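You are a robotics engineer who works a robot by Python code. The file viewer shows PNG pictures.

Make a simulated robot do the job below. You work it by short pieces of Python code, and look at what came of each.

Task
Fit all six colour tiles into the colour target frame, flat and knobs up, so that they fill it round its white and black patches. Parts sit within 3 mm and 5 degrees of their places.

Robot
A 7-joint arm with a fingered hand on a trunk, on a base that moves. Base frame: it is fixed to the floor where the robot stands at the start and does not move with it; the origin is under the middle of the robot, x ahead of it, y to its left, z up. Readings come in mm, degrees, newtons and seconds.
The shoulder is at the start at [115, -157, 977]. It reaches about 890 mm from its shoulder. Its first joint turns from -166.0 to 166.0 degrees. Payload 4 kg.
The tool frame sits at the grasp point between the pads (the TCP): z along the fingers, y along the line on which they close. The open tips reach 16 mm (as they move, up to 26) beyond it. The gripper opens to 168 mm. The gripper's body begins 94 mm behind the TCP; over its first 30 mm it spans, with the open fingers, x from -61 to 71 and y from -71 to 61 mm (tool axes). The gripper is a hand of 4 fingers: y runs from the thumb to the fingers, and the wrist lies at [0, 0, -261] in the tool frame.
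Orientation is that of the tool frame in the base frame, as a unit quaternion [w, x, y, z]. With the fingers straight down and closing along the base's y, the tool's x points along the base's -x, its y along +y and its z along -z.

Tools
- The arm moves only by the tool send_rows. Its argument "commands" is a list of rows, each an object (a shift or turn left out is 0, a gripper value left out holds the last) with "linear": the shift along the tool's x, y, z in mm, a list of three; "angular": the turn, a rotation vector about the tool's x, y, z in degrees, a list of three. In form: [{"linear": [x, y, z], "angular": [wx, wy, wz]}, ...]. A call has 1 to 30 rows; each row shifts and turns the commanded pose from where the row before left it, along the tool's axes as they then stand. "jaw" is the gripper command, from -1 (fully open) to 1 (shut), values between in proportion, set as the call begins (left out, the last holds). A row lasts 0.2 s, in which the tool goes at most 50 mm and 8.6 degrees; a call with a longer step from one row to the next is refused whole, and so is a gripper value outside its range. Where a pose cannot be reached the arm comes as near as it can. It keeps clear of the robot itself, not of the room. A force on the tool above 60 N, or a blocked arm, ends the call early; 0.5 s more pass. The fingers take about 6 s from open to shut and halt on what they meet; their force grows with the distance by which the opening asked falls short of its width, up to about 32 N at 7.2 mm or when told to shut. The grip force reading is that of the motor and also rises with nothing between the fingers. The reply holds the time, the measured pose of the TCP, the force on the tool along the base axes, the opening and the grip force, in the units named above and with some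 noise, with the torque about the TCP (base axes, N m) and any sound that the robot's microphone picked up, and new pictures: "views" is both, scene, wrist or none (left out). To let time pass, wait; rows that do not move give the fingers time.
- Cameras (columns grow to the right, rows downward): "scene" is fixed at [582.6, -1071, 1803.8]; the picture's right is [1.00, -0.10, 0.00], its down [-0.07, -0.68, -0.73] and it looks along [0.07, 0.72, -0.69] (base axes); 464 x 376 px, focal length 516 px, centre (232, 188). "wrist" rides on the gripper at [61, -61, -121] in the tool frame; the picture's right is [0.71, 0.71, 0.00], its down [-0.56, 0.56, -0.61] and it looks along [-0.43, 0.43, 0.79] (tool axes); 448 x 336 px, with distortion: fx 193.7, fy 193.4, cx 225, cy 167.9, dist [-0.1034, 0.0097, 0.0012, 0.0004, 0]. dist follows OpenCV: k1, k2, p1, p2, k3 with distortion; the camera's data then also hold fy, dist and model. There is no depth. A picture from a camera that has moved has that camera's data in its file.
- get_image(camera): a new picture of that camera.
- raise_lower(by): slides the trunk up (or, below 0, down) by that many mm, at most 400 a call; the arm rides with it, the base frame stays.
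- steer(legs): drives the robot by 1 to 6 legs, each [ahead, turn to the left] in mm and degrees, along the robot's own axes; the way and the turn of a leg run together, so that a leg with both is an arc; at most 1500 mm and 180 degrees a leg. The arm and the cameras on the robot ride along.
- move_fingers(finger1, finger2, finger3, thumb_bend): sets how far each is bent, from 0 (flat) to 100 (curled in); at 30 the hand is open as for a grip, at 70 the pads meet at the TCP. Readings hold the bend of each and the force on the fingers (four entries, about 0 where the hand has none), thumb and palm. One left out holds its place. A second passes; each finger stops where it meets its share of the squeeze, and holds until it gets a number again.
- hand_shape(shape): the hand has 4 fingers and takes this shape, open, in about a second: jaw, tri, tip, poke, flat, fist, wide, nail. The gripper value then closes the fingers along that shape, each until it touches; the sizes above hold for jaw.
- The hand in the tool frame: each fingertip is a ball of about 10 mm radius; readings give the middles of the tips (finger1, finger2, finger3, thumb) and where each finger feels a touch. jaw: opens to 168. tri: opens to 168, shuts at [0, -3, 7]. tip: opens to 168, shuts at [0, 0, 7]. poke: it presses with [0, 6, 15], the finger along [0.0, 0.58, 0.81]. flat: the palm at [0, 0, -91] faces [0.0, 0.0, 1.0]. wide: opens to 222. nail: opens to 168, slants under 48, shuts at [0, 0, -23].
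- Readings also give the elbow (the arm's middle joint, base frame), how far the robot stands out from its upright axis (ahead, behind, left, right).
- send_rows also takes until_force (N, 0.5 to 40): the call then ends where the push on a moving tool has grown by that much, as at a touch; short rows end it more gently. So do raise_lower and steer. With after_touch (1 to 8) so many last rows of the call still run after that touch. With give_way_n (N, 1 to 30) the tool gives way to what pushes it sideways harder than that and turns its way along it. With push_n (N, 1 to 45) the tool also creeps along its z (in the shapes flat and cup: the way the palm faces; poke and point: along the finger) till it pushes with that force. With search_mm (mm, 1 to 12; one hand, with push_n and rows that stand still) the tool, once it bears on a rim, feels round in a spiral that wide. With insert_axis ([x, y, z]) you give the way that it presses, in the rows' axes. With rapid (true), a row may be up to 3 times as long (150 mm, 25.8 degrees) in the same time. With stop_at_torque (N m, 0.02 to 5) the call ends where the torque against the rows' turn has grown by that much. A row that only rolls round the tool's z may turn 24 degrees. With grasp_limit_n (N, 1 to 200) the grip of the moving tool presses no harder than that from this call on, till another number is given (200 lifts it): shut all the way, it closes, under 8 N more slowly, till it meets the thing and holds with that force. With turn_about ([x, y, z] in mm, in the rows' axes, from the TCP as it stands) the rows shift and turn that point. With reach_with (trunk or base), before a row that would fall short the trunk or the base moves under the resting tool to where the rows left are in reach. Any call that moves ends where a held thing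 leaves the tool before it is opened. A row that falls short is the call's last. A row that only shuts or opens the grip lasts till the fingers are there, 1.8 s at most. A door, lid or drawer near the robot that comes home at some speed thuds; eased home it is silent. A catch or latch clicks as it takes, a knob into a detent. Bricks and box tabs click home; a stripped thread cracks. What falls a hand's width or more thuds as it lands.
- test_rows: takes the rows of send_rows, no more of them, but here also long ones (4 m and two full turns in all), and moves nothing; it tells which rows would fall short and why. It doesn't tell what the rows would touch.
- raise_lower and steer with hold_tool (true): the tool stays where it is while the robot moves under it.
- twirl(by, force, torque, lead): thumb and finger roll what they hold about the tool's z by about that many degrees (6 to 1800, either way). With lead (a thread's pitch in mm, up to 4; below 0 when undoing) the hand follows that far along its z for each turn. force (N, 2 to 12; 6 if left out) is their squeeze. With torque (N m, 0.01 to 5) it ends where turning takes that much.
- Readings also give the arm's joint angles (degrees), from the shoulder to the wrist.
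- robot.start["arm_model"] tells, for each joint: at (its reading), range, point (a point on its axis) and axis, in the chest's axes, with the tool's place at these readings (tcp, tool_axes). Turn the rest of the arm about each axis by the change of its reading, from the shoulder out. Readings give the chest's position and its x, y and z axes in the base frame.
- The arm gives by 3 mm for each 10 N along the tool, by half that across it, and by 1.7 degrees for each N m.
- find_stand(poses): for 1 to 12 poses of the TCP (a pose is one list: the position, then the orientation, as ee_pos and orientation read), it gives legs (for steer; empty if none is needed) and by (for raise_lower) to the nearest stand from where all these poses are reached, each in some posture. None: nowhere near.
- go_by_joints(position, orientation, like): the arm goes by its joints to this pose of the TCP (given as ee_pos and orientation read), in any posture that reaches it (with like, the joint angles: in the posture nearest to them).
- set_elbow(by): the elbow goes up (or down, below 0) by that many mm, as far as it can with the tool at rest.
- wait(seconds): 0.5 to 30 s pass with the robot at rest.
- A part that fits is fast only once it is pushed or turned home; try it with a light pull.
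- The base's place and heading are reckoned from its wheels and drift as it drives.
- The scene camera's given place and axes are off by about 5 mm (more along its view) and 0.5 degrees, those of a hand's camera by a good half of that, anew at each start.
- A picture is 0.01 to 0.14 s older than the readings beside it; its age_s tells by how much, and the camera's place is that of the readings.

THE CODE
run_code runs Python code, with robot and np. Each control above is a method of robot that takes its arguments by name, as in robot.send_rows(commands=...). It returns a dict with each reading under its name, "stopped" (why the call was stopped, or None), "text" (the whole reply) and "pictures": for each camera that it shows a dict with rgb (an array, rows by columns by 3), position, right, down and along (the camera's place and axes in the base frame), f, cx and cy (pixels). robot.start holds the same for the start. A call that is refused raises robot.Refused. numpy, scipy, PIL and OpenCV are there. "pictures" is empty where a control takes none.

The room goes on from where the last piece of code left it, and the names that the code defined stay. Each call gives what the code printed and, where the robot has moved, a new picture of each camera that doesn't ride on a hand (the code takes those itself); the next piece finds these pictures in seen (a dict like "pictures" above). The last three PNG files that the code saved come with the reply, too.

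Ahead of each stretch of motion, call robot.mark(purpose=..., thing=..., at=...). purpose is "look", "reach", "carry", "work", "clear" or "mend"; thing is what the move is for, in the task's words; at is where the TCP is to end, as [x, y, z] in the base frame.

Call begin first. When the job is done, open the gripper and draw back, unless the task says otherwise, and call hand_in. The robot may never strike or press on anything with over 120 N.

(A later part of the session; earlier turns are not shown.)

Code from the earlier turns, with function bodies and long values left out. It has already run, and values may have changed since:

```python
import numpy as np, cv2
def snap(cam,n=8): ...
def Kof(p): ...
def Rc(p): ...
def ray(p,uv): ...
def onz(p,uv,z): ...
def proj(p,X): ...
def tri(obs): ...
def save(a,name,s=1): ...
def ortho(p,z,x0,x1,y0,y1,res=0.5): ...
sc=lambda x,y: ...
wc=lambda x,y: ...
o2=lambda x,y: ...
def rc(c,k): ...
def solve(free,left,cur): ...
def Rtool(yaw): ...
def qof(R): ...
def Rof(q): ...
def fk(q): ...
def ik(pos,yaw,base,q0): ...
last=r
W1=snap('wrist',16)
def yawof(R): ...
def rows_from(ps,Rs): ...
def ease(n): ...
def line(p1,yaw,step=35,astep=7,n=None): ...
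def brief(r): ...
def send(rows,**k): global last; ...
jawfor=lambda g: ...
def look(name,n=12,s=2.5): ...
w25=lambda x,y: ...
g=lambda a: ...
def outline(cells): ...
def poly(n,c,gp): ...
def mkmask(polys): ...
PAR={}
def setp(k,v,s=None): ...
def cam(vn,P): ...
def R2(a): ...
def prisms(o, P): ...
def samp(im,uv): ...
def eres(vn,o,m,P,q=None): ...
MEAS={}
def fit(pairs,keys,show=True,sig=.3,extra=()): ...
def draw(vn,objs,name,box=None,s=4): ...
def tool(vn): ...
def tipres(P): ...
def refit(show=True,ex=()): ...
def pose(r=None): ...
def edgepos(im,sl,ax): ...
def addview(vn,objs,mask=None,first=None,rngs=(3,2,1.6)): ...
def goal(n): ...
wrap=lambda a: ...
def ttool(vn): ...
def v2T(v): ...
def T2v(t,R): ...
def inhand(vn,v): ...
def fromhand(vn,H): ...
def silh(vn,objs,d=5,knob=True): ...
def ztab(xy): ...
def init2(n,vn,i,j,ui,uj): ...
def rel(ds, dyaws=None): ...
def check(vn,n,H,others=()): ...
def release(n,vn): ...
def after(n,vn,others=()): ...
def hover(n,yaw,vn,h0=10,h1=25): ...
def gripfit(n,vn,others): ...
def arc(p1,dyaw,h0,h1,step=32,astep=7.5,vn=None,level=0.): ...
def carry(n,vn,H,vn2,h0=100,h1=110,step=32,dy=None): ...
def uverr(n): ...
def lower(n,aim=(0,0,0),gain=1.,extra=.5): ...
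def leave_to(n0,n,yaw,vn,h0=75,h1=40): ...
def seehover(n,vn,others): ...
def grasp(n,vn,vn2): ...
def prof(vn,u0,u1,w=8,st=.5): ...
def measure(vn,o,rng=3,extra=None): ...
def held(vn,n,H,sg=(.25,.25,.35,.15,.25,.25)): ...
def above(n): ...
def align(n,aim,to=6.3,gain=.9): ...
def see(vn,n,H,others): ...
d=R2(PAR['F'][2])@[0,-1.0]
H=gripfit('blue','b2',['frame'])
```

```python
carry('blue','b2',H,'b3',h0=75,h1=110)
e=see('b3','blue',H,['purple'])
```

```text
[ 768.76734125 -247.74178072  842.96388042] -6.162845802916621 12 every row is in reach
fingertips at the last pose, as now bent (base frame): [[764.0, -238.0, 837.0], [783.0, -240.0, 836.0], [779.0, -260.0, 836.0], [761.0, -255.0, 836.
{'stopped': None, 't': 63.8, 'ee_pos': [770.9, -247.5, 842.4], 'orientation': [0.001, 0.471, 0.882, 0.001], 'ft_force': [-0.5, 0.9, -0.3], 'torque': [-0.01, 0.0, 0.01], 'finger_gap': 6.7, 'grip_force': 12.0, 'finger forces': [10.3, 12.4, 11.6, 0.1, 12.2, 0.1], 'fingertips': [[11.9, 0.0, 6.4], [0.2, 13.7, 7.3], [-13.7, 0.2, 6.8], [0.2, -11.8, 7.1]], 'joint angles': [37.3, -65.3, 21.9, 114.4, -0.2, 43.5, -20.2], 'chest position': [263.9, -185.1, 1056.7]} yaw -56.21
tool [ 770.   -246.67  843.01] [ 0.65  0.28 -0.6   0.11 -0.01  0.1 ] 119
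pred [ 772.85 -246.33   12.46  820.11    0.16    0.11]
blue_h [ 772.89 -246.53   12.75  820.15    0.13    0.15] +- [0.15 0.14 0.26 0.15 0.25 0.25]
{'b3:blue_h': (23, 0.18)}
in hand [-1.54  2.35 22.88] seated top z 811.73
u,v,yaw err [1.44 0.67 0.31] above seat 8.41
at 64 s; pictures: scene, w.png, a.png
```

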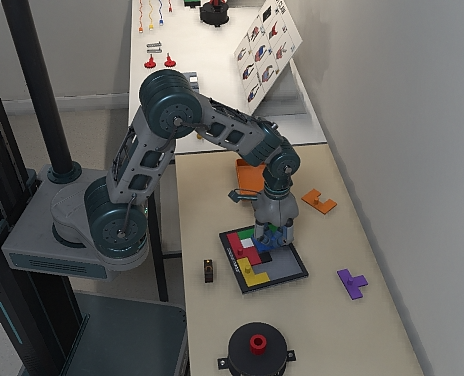

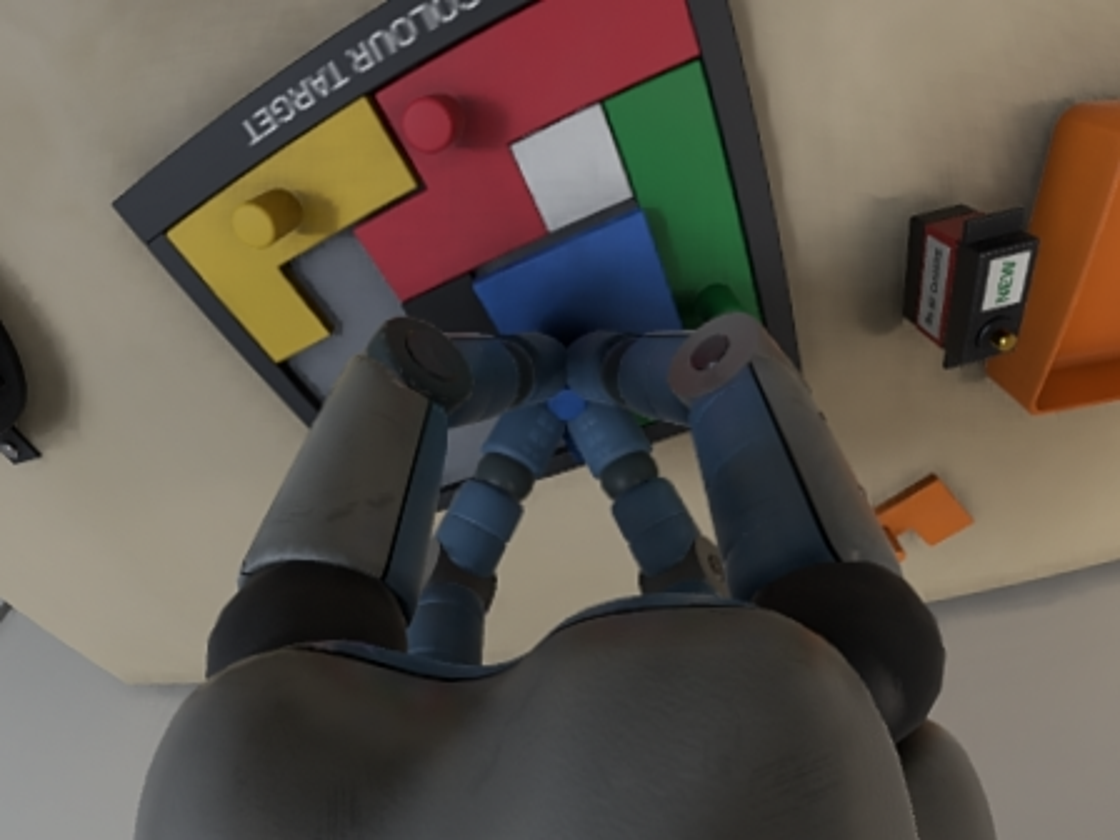

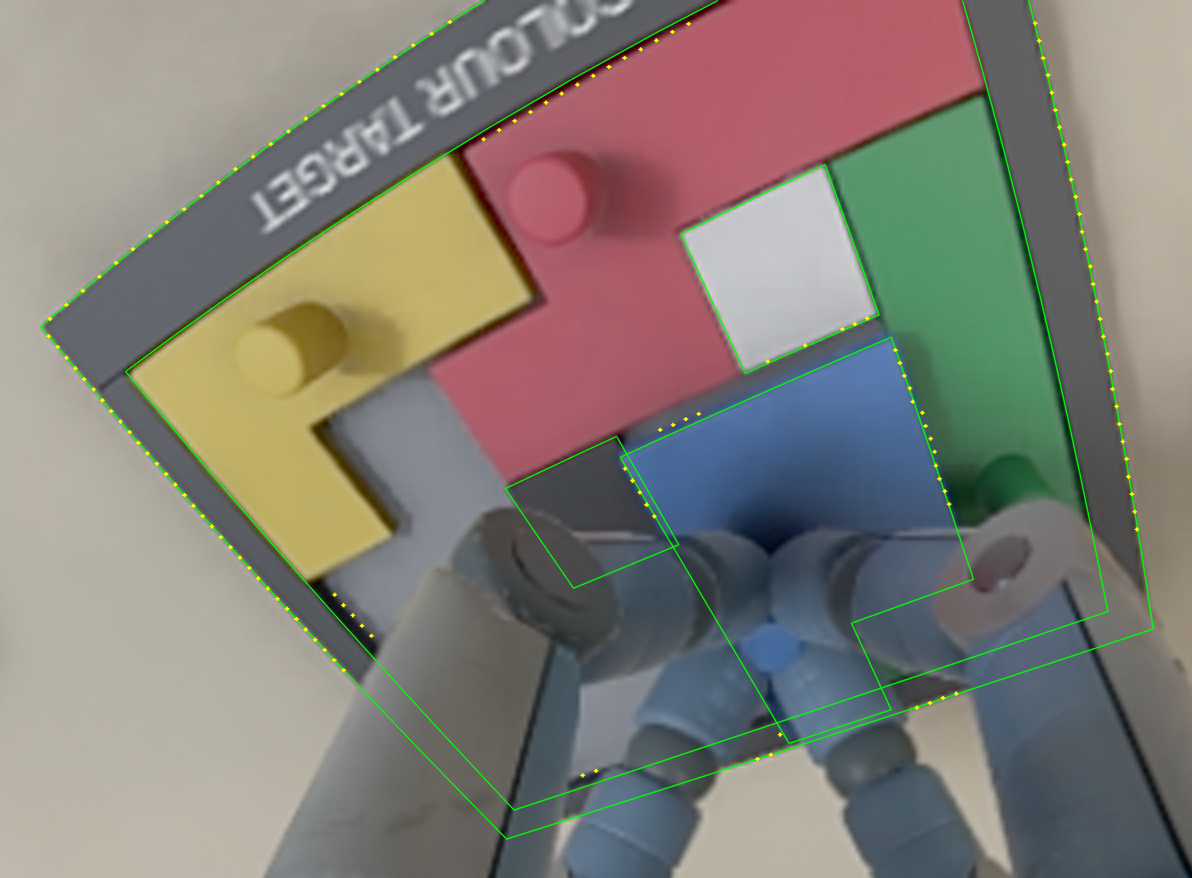

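```python
from matplotlib.path import Path as _P
```

```text
Traceback (most recent call last):
  File "code43", line 2, in <module>
    from matplotlib.path import Path as _P
ModuleNotFoundError: No module named 'matplotlib'
at 64 s; pictures: none, as the robot has not moved
```

```python
_uv=np.stack(np.meshgrid(np.arange(448),np.arange(336)),-1).reshape(-1,2).astype(float)
_K,_d=Kof(W1);_n=cv2.undistortPointsIter(_uv.reshape(-1,1,2),_K,_d,None,None,(3,100,1e-9)).reshape(-1,2);NRAY=np.c_[_n,np.ones(len(_n))]
def inpoly(X,E):
    ins=np.zeros(len(X),bool)
    for a,b in zip(E,np.roll(E,-1,0)):
        ins^=((a[1]>X[:,1])!=(b[1]>X[:,1]))&(X[:,0]<(b[0]-a[0])*(X[:,1]-a[1])/(b[1]-a[1]+1e-12)+a[0])
    return ins
def silh(vn,objs,d=5):
    q=cam(vn,PAR);r=NRAY@Rc(q).T;m=np.zeros(len(r),bool);at=lambda z:q['position']+r*((z-q['position'][2])/r[:,2])[:,None]
    for o in objs:
        top,bot=prisms(o,PAR)[0]
        for E in(top,bot):m|=inpoly(at(E[:,2].mean()),E)
        for h in(4,9,14,18):m|=np.linalg.norm(at(top[:,2].mean()+h)[:,:2]-PAR[o][:2],axis=1)<6
    m&=r[:,2]<0
    return cv2.dilate(m.reshape(336,448).astype(np.uint8),np.ones((d,d),np.uint8))>0
check('b3','blue',H,['orange']);uverr('blue')
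aim=np.array([.3,.3,0])
align('blue',aim,to=6.0,gain=.7);e=see('b4','blue',H,['orange'])
```

```text
tool [ 770.11 -246.66  842.96] [ 0.87  0.44 -0.59  0.08  0.03  0.04] 122
pred [ 772.94 -246.34   12.4   820.05    0.13    0.15]
blue_h [ 772.98 -246.54   12.69  820.09    0.1     0.2 ] +- [0.15 0.14 0.26 0.15 0.25 0.25]
{'b3:blue_h': (23, 0.18)}
in hand [-1.54  2.35 22.88] seated top z 811.73
u,v,yaw err [1.52 0.64 0.25] above seat 8.36
u,v,yaw err [1.52 0.64 0.25] above seat 8.36
{'stopped': None, 't': 64.9, 'ee_pos': [770.4, -247.9, 840.2], 'orientation': [0.0, 0.475, 0.88, 0.003], 'ft_force': [-0.8, 0.0, 1.1], 'torque': [0.01, 0.0, 0.01], 'finger_gap': 6.7, 'grip_force': 12.1, 'finger forces': [10.3, 12.5, 11.6, 0.0, 12.2, 0.0], 'fingertips': [[11.9, 0.0, 6.4], [0.2, 13.7, 7.3], [-13.7, 0.2, 6.8], [0.2, -11.8, 7.1]], 'joint angles': [37.4, -65.4, 22.0, 114.8, -0.2, 43.1, -19.8], 'chest position': [263.9, -185.1, 1056.7]} yaw -56.72
tool [ 769.07 -247.4   841.24] [ 0.06 -0.37  0.42  0.05 -0.06  0.03] 107
pred [ 771.94 -247.13   11.92  818.33    0.08    0.05]
blue_h [ 772.2  -247.32   11.98  818.4     0.08    0.13] +- [0.15 0.15 0.24 0.15 0.25 0.24]
{'b4:blue_h': (27, 0.29)}
in hand [-1.66  2.54 22.85] seated top z 811.73
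u,v,yaw err [ 0.59  0.04 -0.46] above seat 6.66
at 65 s; pictures: scene, w.png, a.png
```

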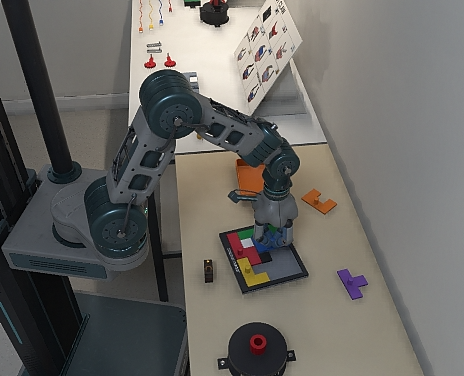

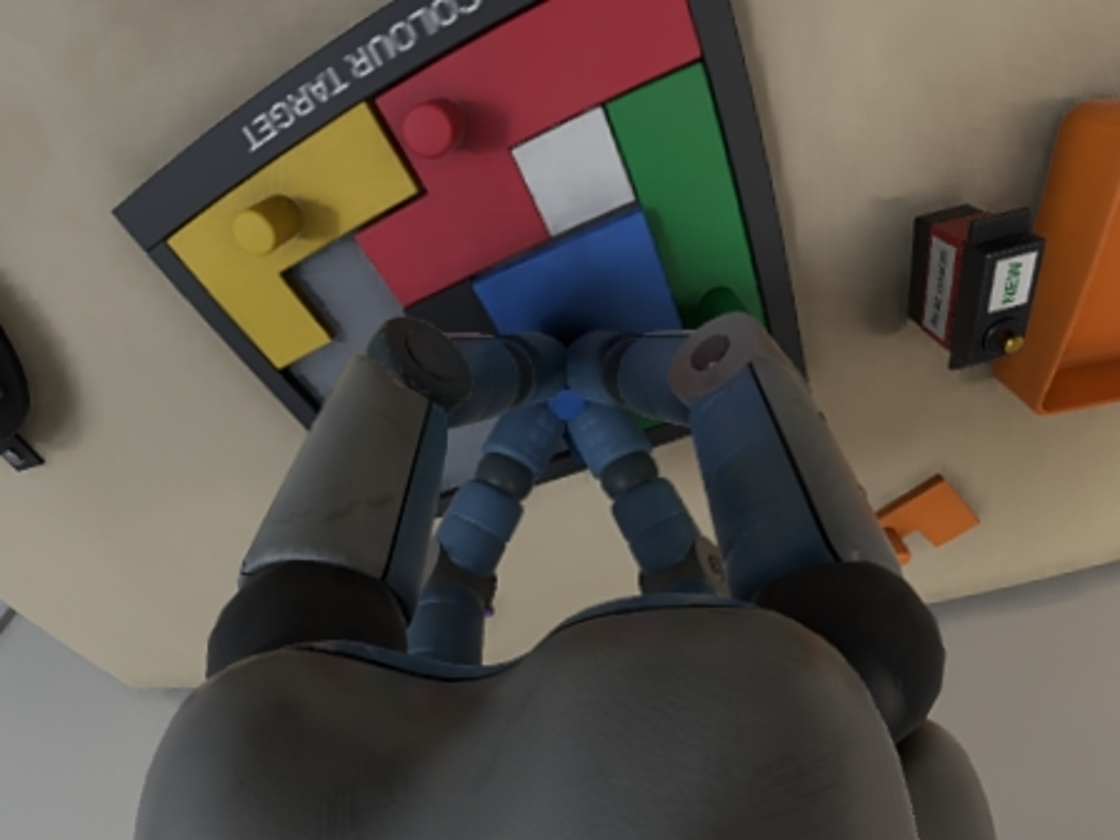

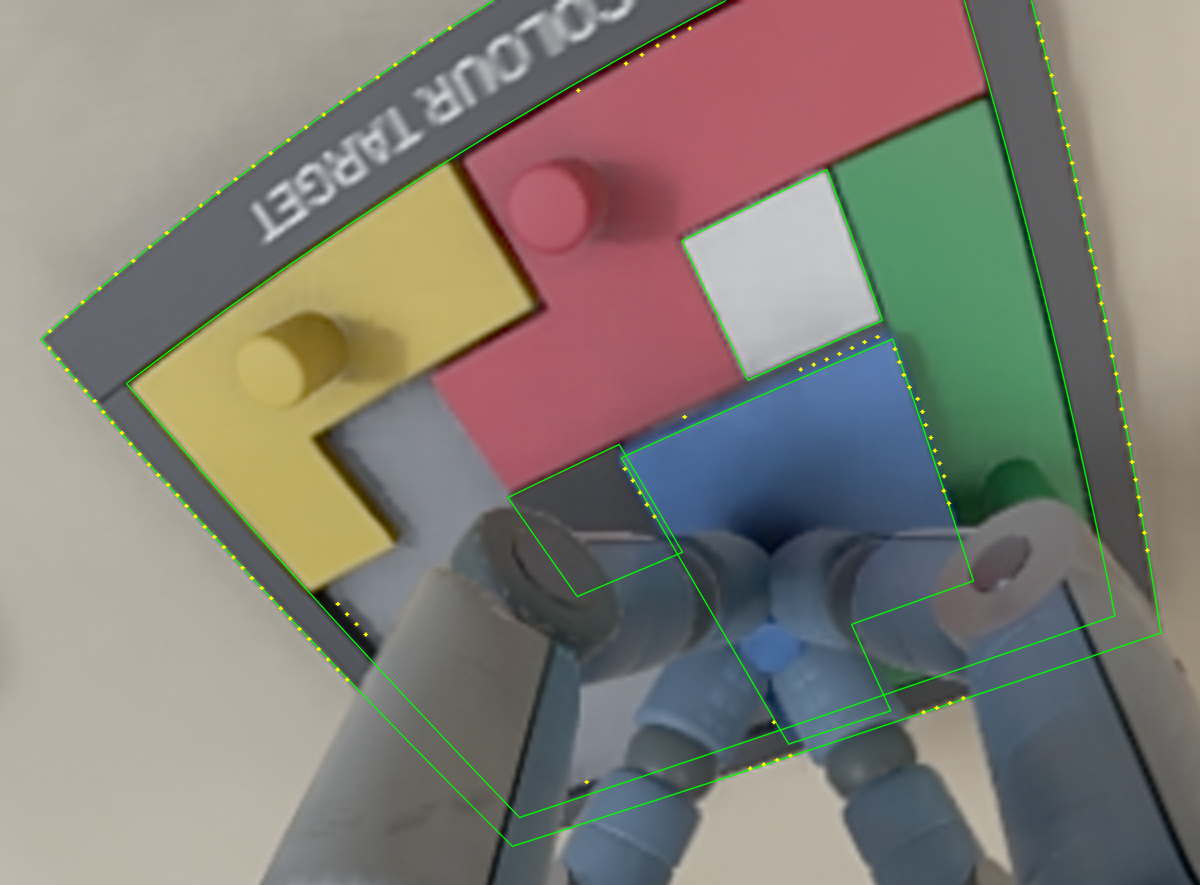

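```python
lower('blue',(.25,.04,-.2));e=see('b5','blue',H,['orange'])
```

```text
u,v,yaw err [ 0.59  0.04 -0.46] above seat 6.66
{'stopped': None, 't': 67.2, 'ee_pos': [769.2, -248.6, 833.8], 'orientation': [0.001, 0.47, 0.883, 0.001], 'ft_force': [-0.2, -0.5, 1.1], 'torque': [-0.03, -0.06, -0.04], 'finger_gap': 6.7, 'grip_force': 12.1, 'finger forces': [10.2, 13.6, 12.0, 0.1, 13.1, 0.1], 'fingertips': [[11.9, 0.0, 6.4], [0.2, 13.7, 7.3], [-13.7, 0.2, 6.8], [0.2, -11.8, 7.1]], 'joint angles': [37.4, -65.4, 22.9, 115.2, -0.2, 41.8, -20.3], 'chest position': [263.9, -185.1, 1056.7]} yaw -56.05
mean force [0.02, 0.37, 0.45]
tool [ 768.55 -247.37  834.07] [-0.34  0.7  -0.42  0.05  0.04  0.04] 106
pred [ 771.39 -247.04   12.4   811.16    0.15    0.13]
blue_h [ 771.73 -246.61   12.24  811.23    0.13    0.22] +- [0.1  0.13 0.2  0.15 0.25 0.25]
{'b5:blue_h': (38, 0.1)}
in hand [-1.19  2.95 22.85] seated top z 811.73
u,v,yaw err [ 0.28  0.83 -0.2 ] above seat -0.5
at 67 s; pictures: scene, w.png, a.png
```

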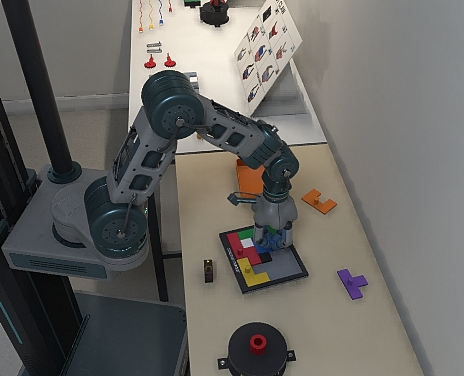

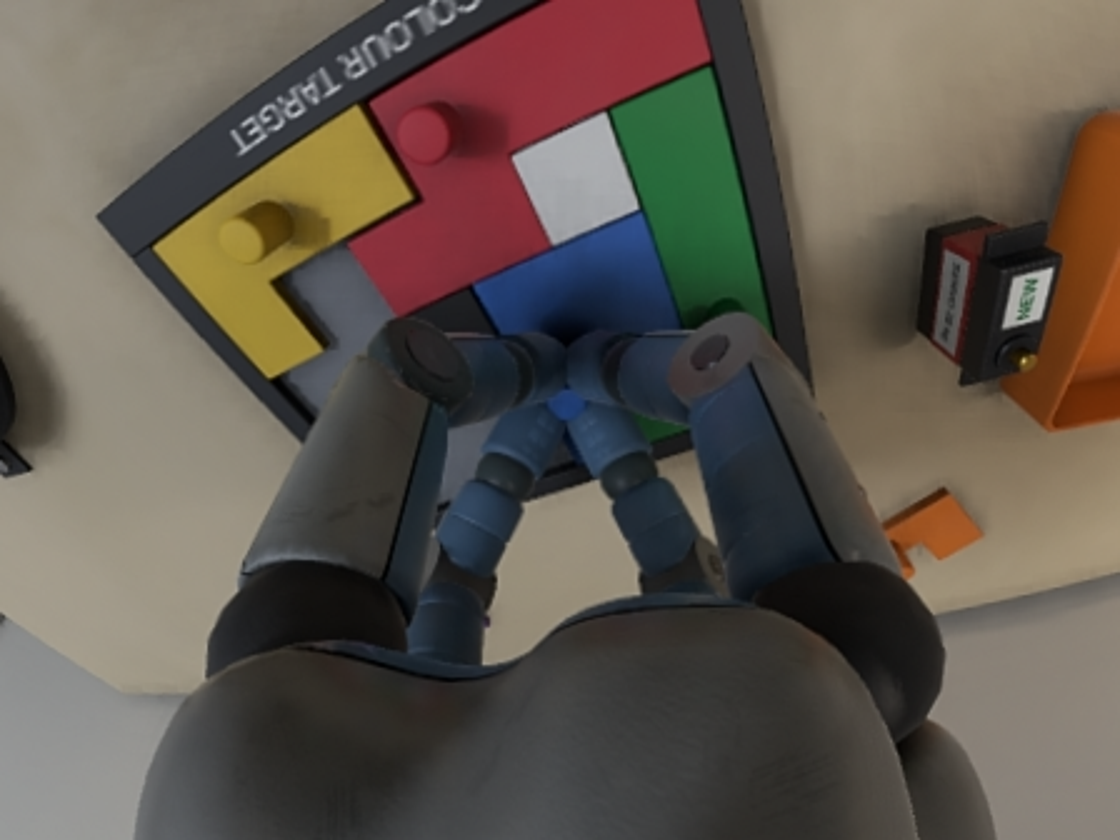

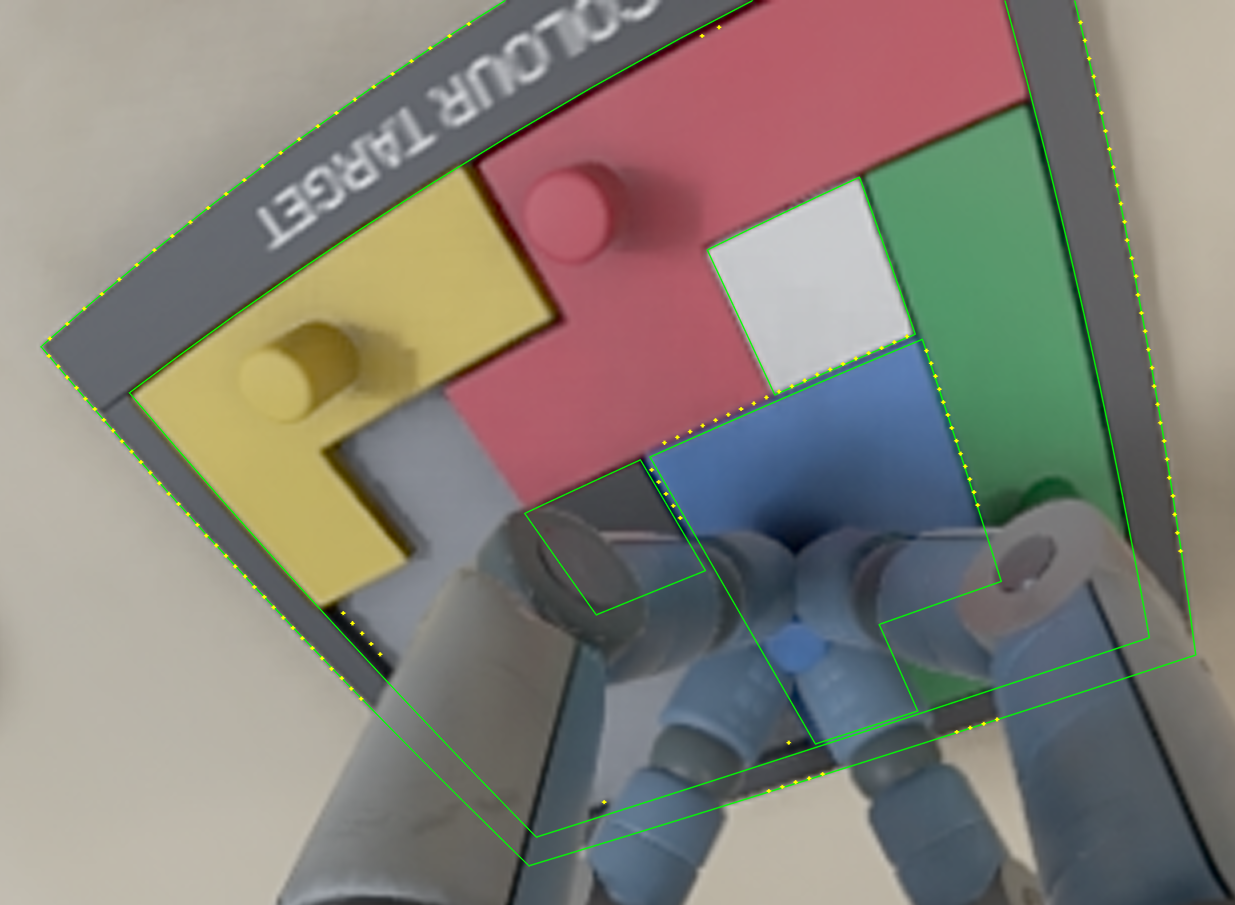

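```python
leave_to('blue','orange',-102,'o1')
seehover('orange','o1',['frame','purple'])
```

```text
{'stopped': None, 't': 68.4, 'ee_pos': [769.1, -248.5, 833.8], 'orientation': [0.0, 0.47, 0.883, 0.002], 'ft_force': [-1.0, 0.4, 0.5], 'torque': [0.01, -0.01, 0.01], 'finger_gap': 26.9, 'grip_force': 0.2, 'finger forces': [0.0, 0.0, 0.1, 0.0, 0.0, 0.1], 'fingertips': [[22.9, 0.5, 7.0], [0.2, 22.8, 6.9], [-23.0, 0.4, 7.1], [0.2, -22.5, 7.5]], 'joint angles': [37.4, -65.4, 22.9, 115.2, -0.2, 41.8, -20.3], 'chest position': [263.9, -185.1, 1056.7]} yaw -56.05
9 every row is in reach
fingertips at the last pose, as now bent (base frame): [[921.0, -78.0, 844.0], [939.0, -105.0, 844.0], [912.0, -123.0, 844.0], [
{'stopped': None, 't': 70.8, 'ee_pos': [917.0, -101.0, 852.0], 'orientation': [0.002, 0.777, 0.629, -0.001], 'ft_force': [-0.3, -0.1, 0.6], 'torque': [0.01, 0.01, -0.03], 'finger_gap': 55.3, 'grip_force': 0.1, 'finger forces': [0.1, 0.0, 0.1, 0.0, 0.0, 0.0], 'fingertips': [[36.1, 0.4, 7.4], [-0.3, 37.3, 6.9], [-38.7, 0.1, 7.0], [0.3, -36.5, 6.8]], 'joint angles': [7.4, -42.4, 42.3, 77.8, 0.5, 60.0, 32.0], 'chest position': [264.0, -185.0, 1056.7]} yaw -102.02
[ 916.42 -101.75  -51.36] -> [ 916.36 -102.63  -51.49] tool [ 916.27 -100.23  852.13] [-0.15  0.68 -0.5   0.11 -0.05 -0.03] {'orange': 75, 'frame': 39, 'purple': 0}
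at 71 s; pictures: scene, w.png, a.png
```

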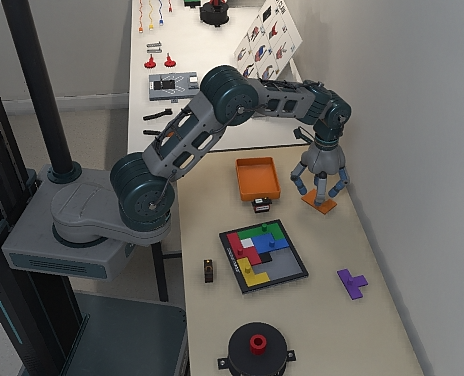

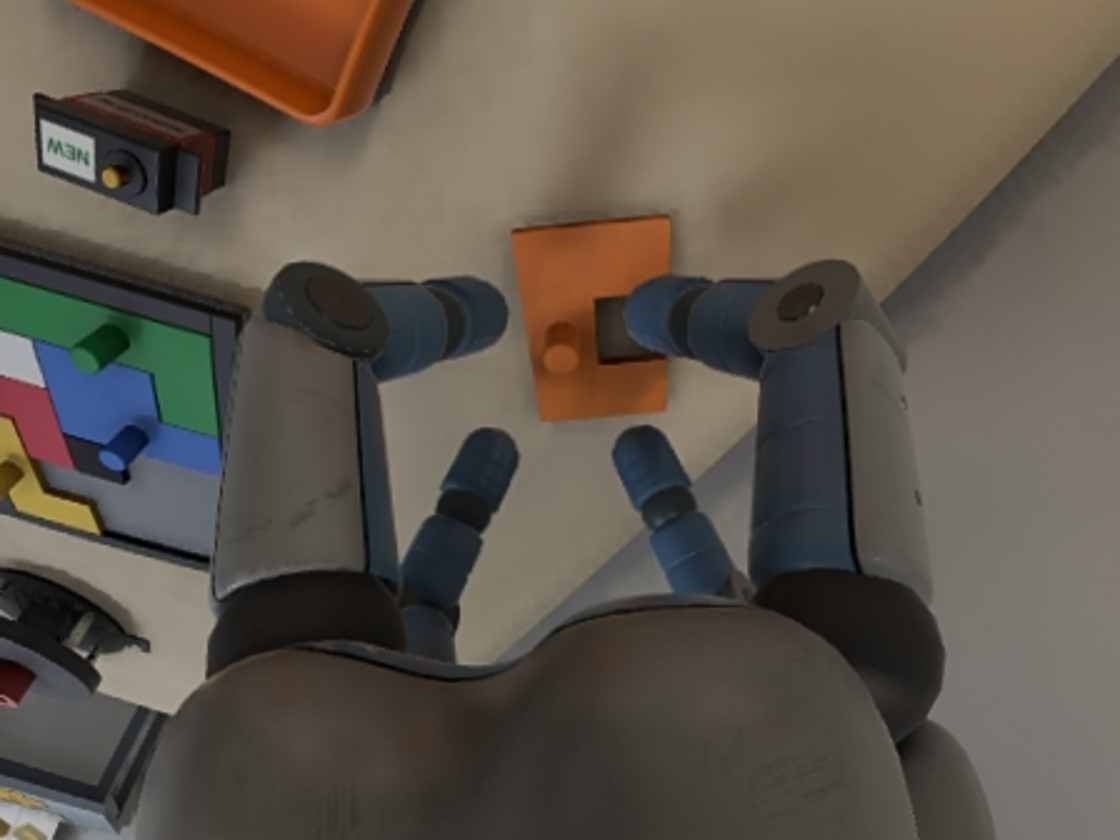

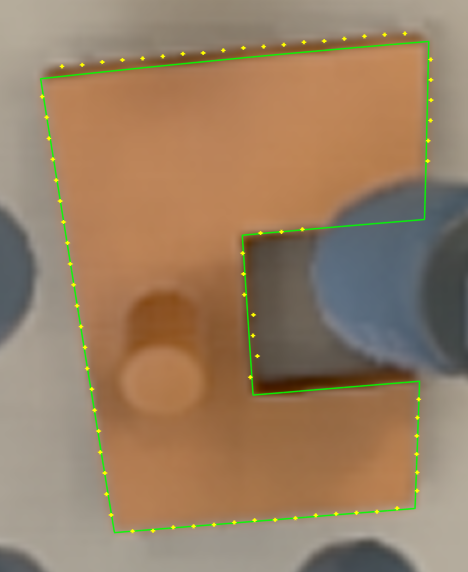

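```python
grasp('orange','o1','o2');H=gripfit('orange','o2',['frame']);print(len(MEAS['o2','frame']),PAR['v_o2'])
```

```text
shift [ -0.89  -0.88 -25.78]
{'stopped': None, 't': 72.2, 'ee_pos': [916.0, -102.5, 825.3], 'orientation': [0.002, 0.777, 0.629, -0.001], 'ft_force': [-0.1, 0.2, 0.2], 'torque': [0.0, 0.03, 0.0], 'finger_gap': 28.8, 'grip_force': 0.1, 'finger forces': [0.0, 0.1, 0.0, 0.0, 0.0, 0.0], 'fingertips': [[24.2, -0.5, 7.2], [-0.5, 23.0, 5.7], [-22.7, -0.3, 5.9], [-0.3, -22.6, 6.8]], 'joint angles': [7.7, -42.7, 44.8, 79.3, 0.5, 56.0, 32.0], 'chest position': [264.1, -185.0, 1056.7]} yaw -102.02
{'stopped': None, 't': 74.3, 'ee_pos': [915.8, -102.4, 825.4], 'orientation': [0.002, 0.777, 0.629, -0.001], 'ft_force': [0.3, 0.4, 0.2], 'torque': [0.0, -0.01, 0.01], 'finger_gap': 8.3, 'grip_force': 11.7, 'finger forces': [11.7, 11.4, 11.4, 0.0, 12.0, 0.0], 'fingertips': [[12.8, 0.0, 7.1], [0.0, 12.5, 6.7], [-13.7, -0.6, 6.2], [-0.7, -13.1, 5.9]], 'joint angles': [7.7, -42.7, 44.8, 79.3, 0.5, 56.0, 32.0], 'chest position': [264.0, -185.0, 1056.7]} yaw -102.02
[[6.2, 0.1, 6.4], [-0.4, 7.0, 5.5], [-7.2, 0.0, 6.0], [0.3, -6.8, 6.6]] [0.16, -0.14, 0.37]
orange_h0 [ 915.36 -103.37  -52.93  803.75    0.12    0.08] +- [0.13 0.09 0.19 0.1  0.26 0.27]
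{'o2:orange_h0': (42, 0.1)}
was [ 916.36 -102.63  -51.49] in hand [-1.19  1.29 21.06] tool [ 914.34 -101.86  824.8 ]
38 [ 0.03316705 -0.01730043 -0.07765539  0.01772566 -0.01224851 -0.00560406]
at 74 s; pictures: scene, w.png, a.png
```

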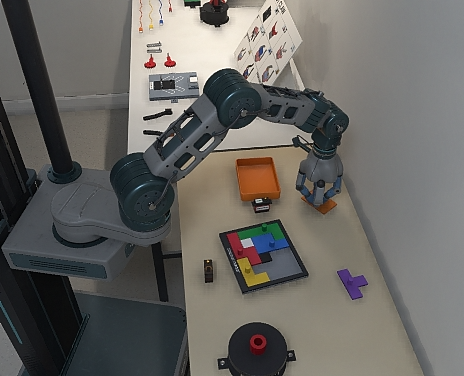

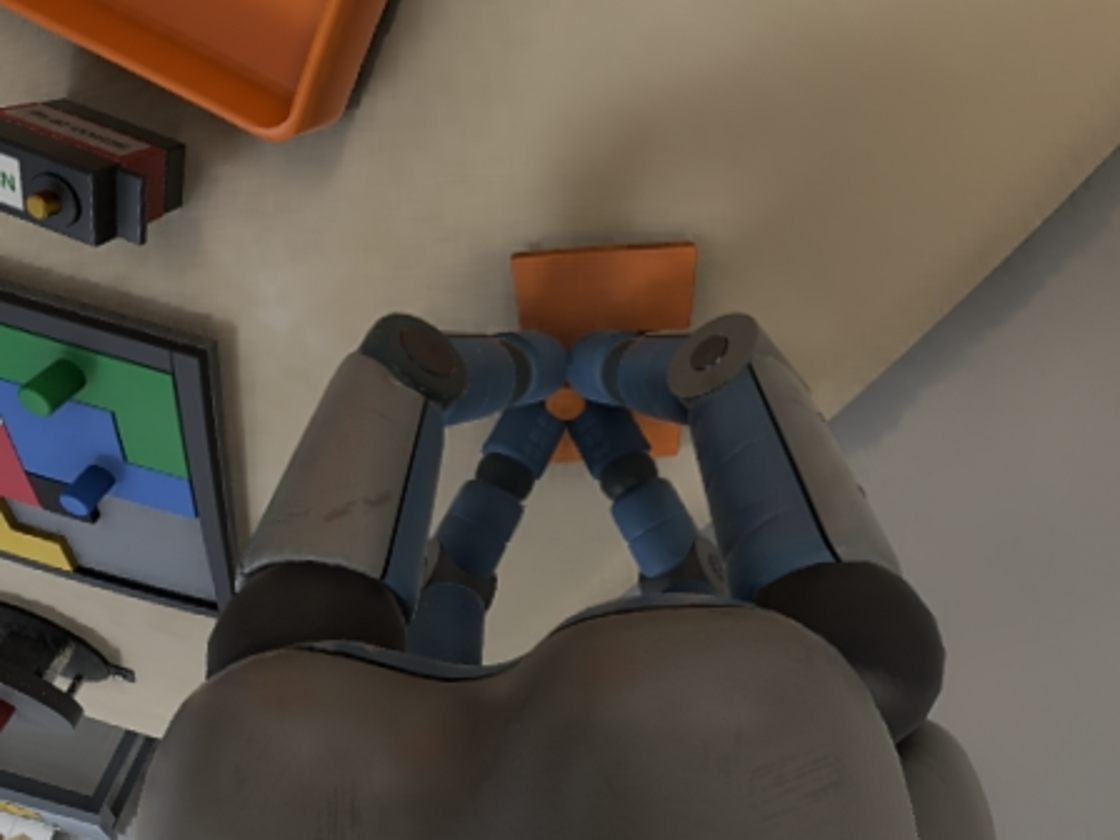

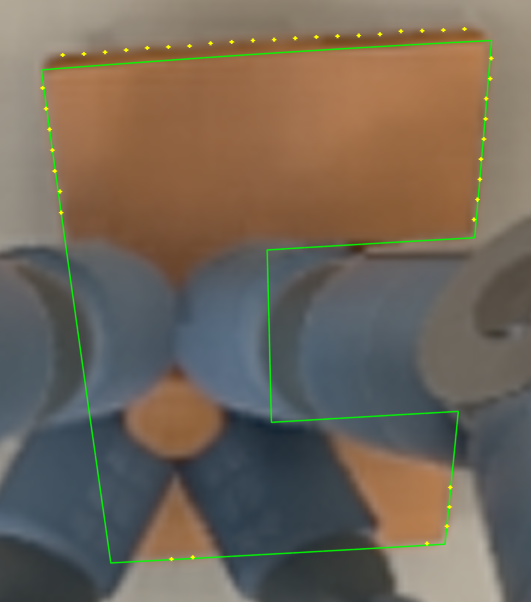

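```python
carry('orange','o2',H,'o3',h0=70,h1=100)
e=see('o3','orange',H,['purple'])
```

```text
[ 811.34123182 -297.9460441   841.11858133] 155.36760076865505 23 every row is in reach
fingertips at the last pose, as now bent (base frame): [[804.0, -308.0, 835.0], [802.0, -290.0, 836.0], [820.0, -286.0, 836.0], [822.0, -305.0, 836.
{'stopped': None, 't': 79.1, 'ee_pos': [812.1, -296.2, 841.3], 'orientation': [0.002, -0.447, 0.895, 0.002], 'ft_force': [-1.4, -0.6, 0.2], 'torque': [-0.02, 0.03, -0.01], 'finger_gap': 8.3, 'grip_force': 11.7, 'finger forces': [11.7, 11.4, 11.5, 0.1, 12.0, 0.0], 'fingertips': [[12.8, 0.0, 7.1], [0.0, 12.5, 6.7], [-13.7, -0.6, 6.2], [-0.7, -13.1, 5.9]], 'joint angles': [44.4, -65.2, 30.7, 100.4, -0.4, 48.8, -136.5], 'chest position': [264.0, -185.1, 1056.6]} yaw 53.08
tool [ 811.6  -297.25  841.6 ] [ 1.46  0.54 -0.25  0.07 -0.07  0.12] 87
pred [ 811.37 -295.4   102.08  820.55   -0.01   -0.17]
orange_h [ 811.43 -295.44  101.97  820.54   -0.08   -0.17] +- [0.13 0.22 0.2  0.14 0.24 0.24]
{'o3:orange_h': (22, 0.2)}
in hand [-1.2   1.22 21.07] seated top z 811.74
u,v,yaw err [ 0.53  0.6  -0.47] above seat 8.8
at 79 s; pictures: scene, w.png, a.png
```

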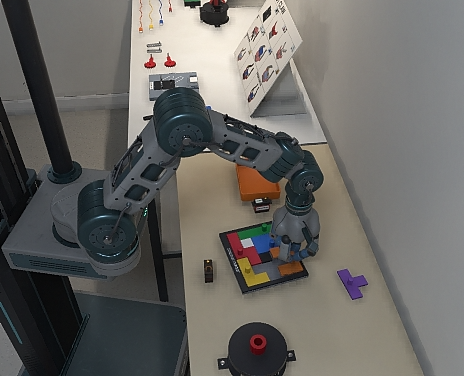

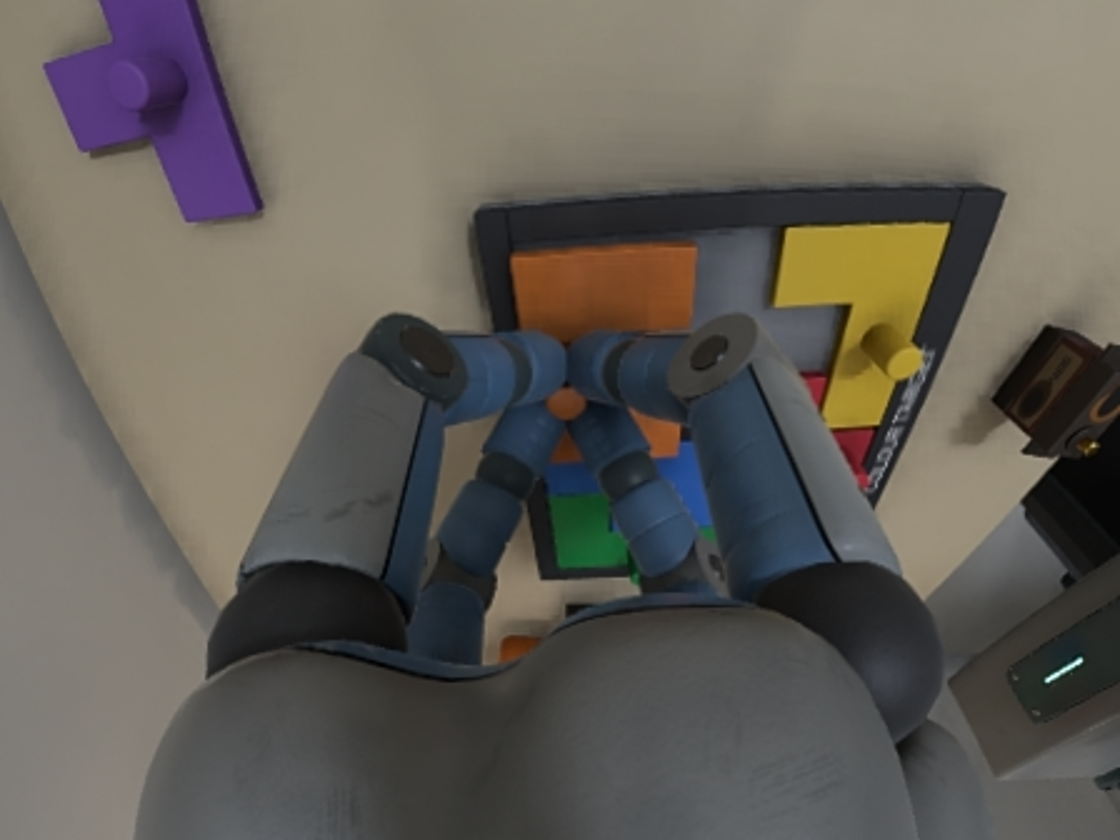

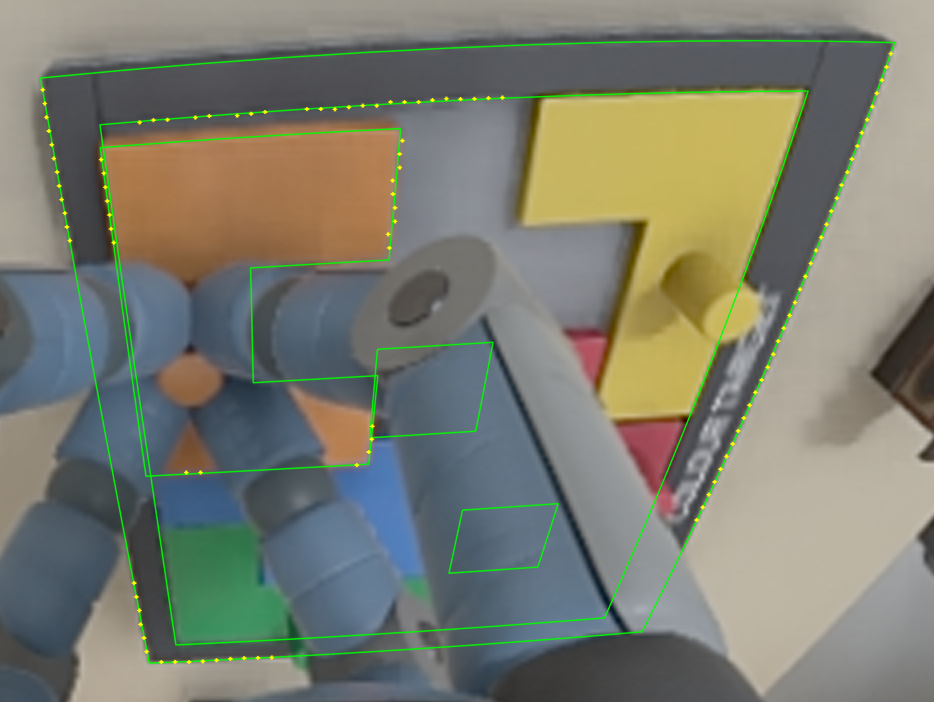

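```python
aim=np.array([.1,.15,0])
align('orange',aim,to=6.0,gain=.6);e=see('o4','orange',H,['purple'])
if np.abs(e-aim).max()<.8:
    lower('orange',aim,gain=.7);e=see('o5','orange',H,['purple'])
```

```text
u,v,yaw err [ 0.53  0.6  -0.47] above seat 8.8
{'stopped': None, 't': 79.8, 'ee_pos': [810.6, -298.1, 839.5], 'orientation': [0.002, -0.451, 0.892, 0.002], 'ft_force': [-0.8, -0.4, 0.4], 'torque': [0.01, 0.0, 0.0], 'finger_gap': 8.3, 'grip_force': 12.1, 'finger forces': [11.7, 11.4, 11.4, 0.0, 11.9, 0.0], 'fingertips': [[12.8, 0.0, 7.1], [0.0, 12.5, 6.7], [-13.7, -0.6, 6.2], [-0.7, -13.1, 5.9]], 'joint angles': [44.5, -65.2, 30.9, 100.5, -0.4, 48.4, -137.1], 'chest position': [264.0, -185.1, 1056.6]} yaw 53.64
tool [ 811.66 -297.96  839.36] [ 0.72  0.36  0.63  0.04 -0.16 -0.06] 70
pred [ 811.42 -296.11  102.59  818.31   -0.02   -0.2 ]
orange_h [ 811.46 -296.15  102.48  818.29   -0.07   -0.2 ] +- [0.13 0.22 0.21 0.14 0.23 0.24]
{'o4:orange_h': (22, 0.19)}
in hand [-1.19  1.24 21.08] seated top z 811.74
u,v,yaw err [ 0.4  -0.1   0.04] above seat 6.55
u,v,yaw err [ 0.4  -0.1   0.04] above seat 6.55
{'stopped': None, 't': 81.8, 'ee_pos': [810.6, -297.6, 832.3], 'orientation': [0.001, -0.45, 0.893, 0.002], 'ft_force': [0.2, -1.1, 1.2], 'torque': [0.01, -0.01, 0.02], 'finger_gap': 8.3, 'grip_force': 12.1, 'finger forces': [12.2, 11.5, 11.4, 0.0, 12.2, 0.1], 'fingertips': [[12.8, 0.0, 7.1], [0.0, 12.5, 6.7], [-13.7, -0.6, 6.2], [-0.7, -13.1, 5.9]], 'joint angles': [44.4, -65.2, 31.7, 100.6, -0.4, 47.5, -137.1], 'chest position': [263.9, -185.1, 1056.6]} yaw 53.49
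mean force [0.03, -0.7, 1.08]
tool [ 811.69 -297.79  832.97] [ 0.08 -0.55  0.22  0.09 -0.16  0.04] 74
pred [ 811.44 -295.96  102.56  811.92   -0.07   -0.16]
orange_h [ 811.33 -295.93  102.3   811.95   -0.09   -0.11] +- [0.12 0.24 0.19 0.14 0.24 0.24]
{'o5:orange_h': (21, 0.15)}
in hand [-1.16  1.4  21.03] seated top z 811.74
u,v,yaw err [ 0.33  0.15 -0.14] above seat 0.21
at 82 s; pictures: scene, w.png, a.png
```

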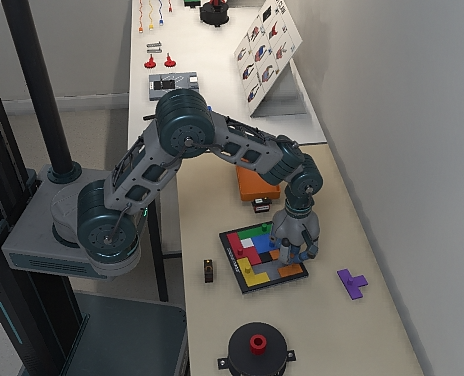

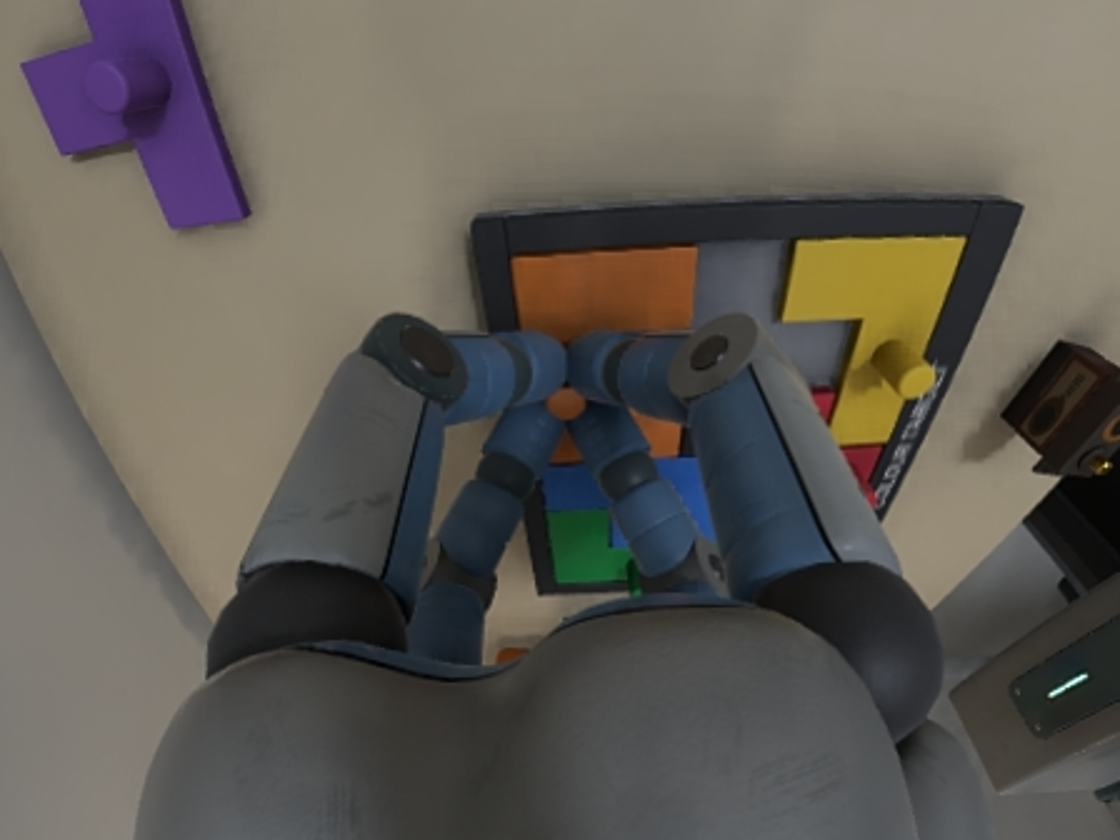

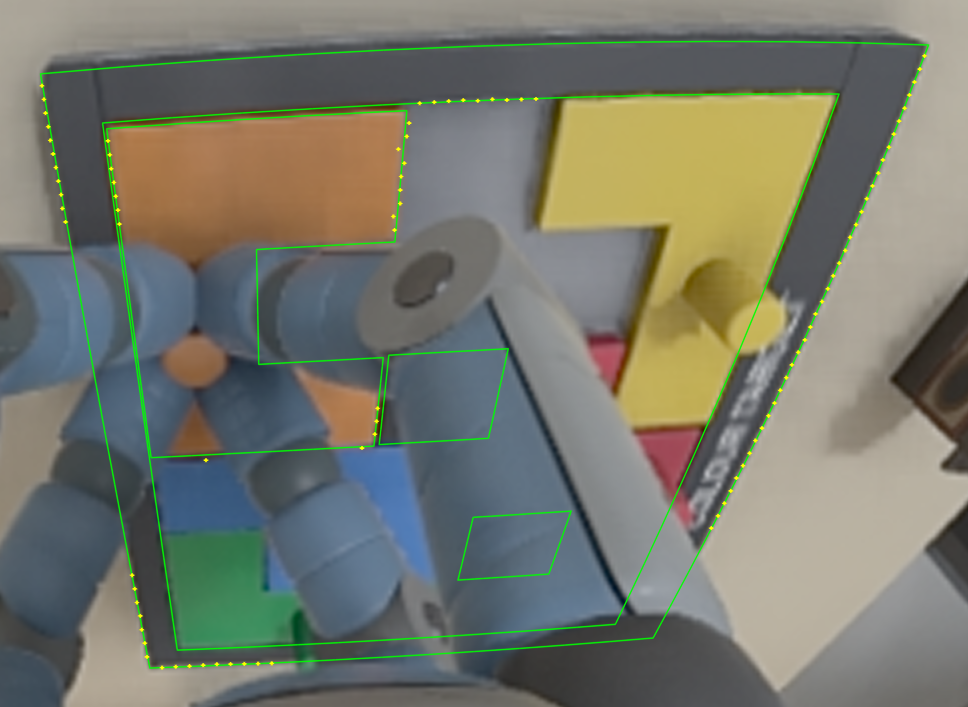

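```python
leave_to('orange','purple',53.5,'p1')
seehover('purple','p1',['frame'])
```

```text
{'stopped': None, 't': 83.1, 'ee_pos': [810.3, -296.3, 833.0], 'orientation': [0.002, -0.451, 0.893, 0.002], 'ft_force': [-0.7, 0.0, 0.1], 'torque': [-0.02, 0.0, 0.01], 'finger_gap': 27.8, 'grip_force': 0.0, 'finger forces': [0.1, 0.0, 0.0, 0.0, 0.0, 0.0], 'fingertips': [[25.0, -0.7, 6.6], [0.6, 23.2, 6.8], [-22.9, 0.2, 6.4], [0.7, -22.5, 5.5]], 'joint angles': [44.3, -65.2, 31.8, 100.6, -0.4, 47.4, -137.1], 'chest position': [263.9, -185.1, 1056.6]} yaw 53.59
8 every row is in reach
fingertips at the last pose, as now bent (base frame): [[925.0, -393.0, 847.0], [921.0, -359.0, 846.0], [953.0, -354.0, 846.0], 
{'stopped': None, 't': 85.2, 'ee_pos': [937.9, -372.5, 852.5], 'orientation': [0.002, -0.451, 0.893, 0.003], 'ft_force': [0.2, 0.1, -0.9], 'torque': [0.01, -0.02, 0.03], 'finger_gap': 56.3, 'grip_force': 0.1, 'finger forces': [0.0, 0.0, 0.1, 0.0, 0.1, 0.0], 'fingertips': [[36.5, -0.1, 7.5], [0.0, 36.8, 7.6], [-37.7, 0.1, 7.5], [0.6, -38.1, 7.7]], 'joint angles': [30.0, -38.0, 50.1, 63.9, -0.8, 66.0, -149.5], 'chest position': [263.9, -185.1, 1056.6]} yaw 53.59
[ 938.98 -371.16   11.23] -> [ 939.17 -370.99   11.27] tool [ 939.45 -372.09  852.61] [ 0.74  0.51 -1.1  -0.04 -0.12 -0.04] {'purple': 55, 'frame': 23}
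at 85 s; pictures: scene, w.png, a.png
```

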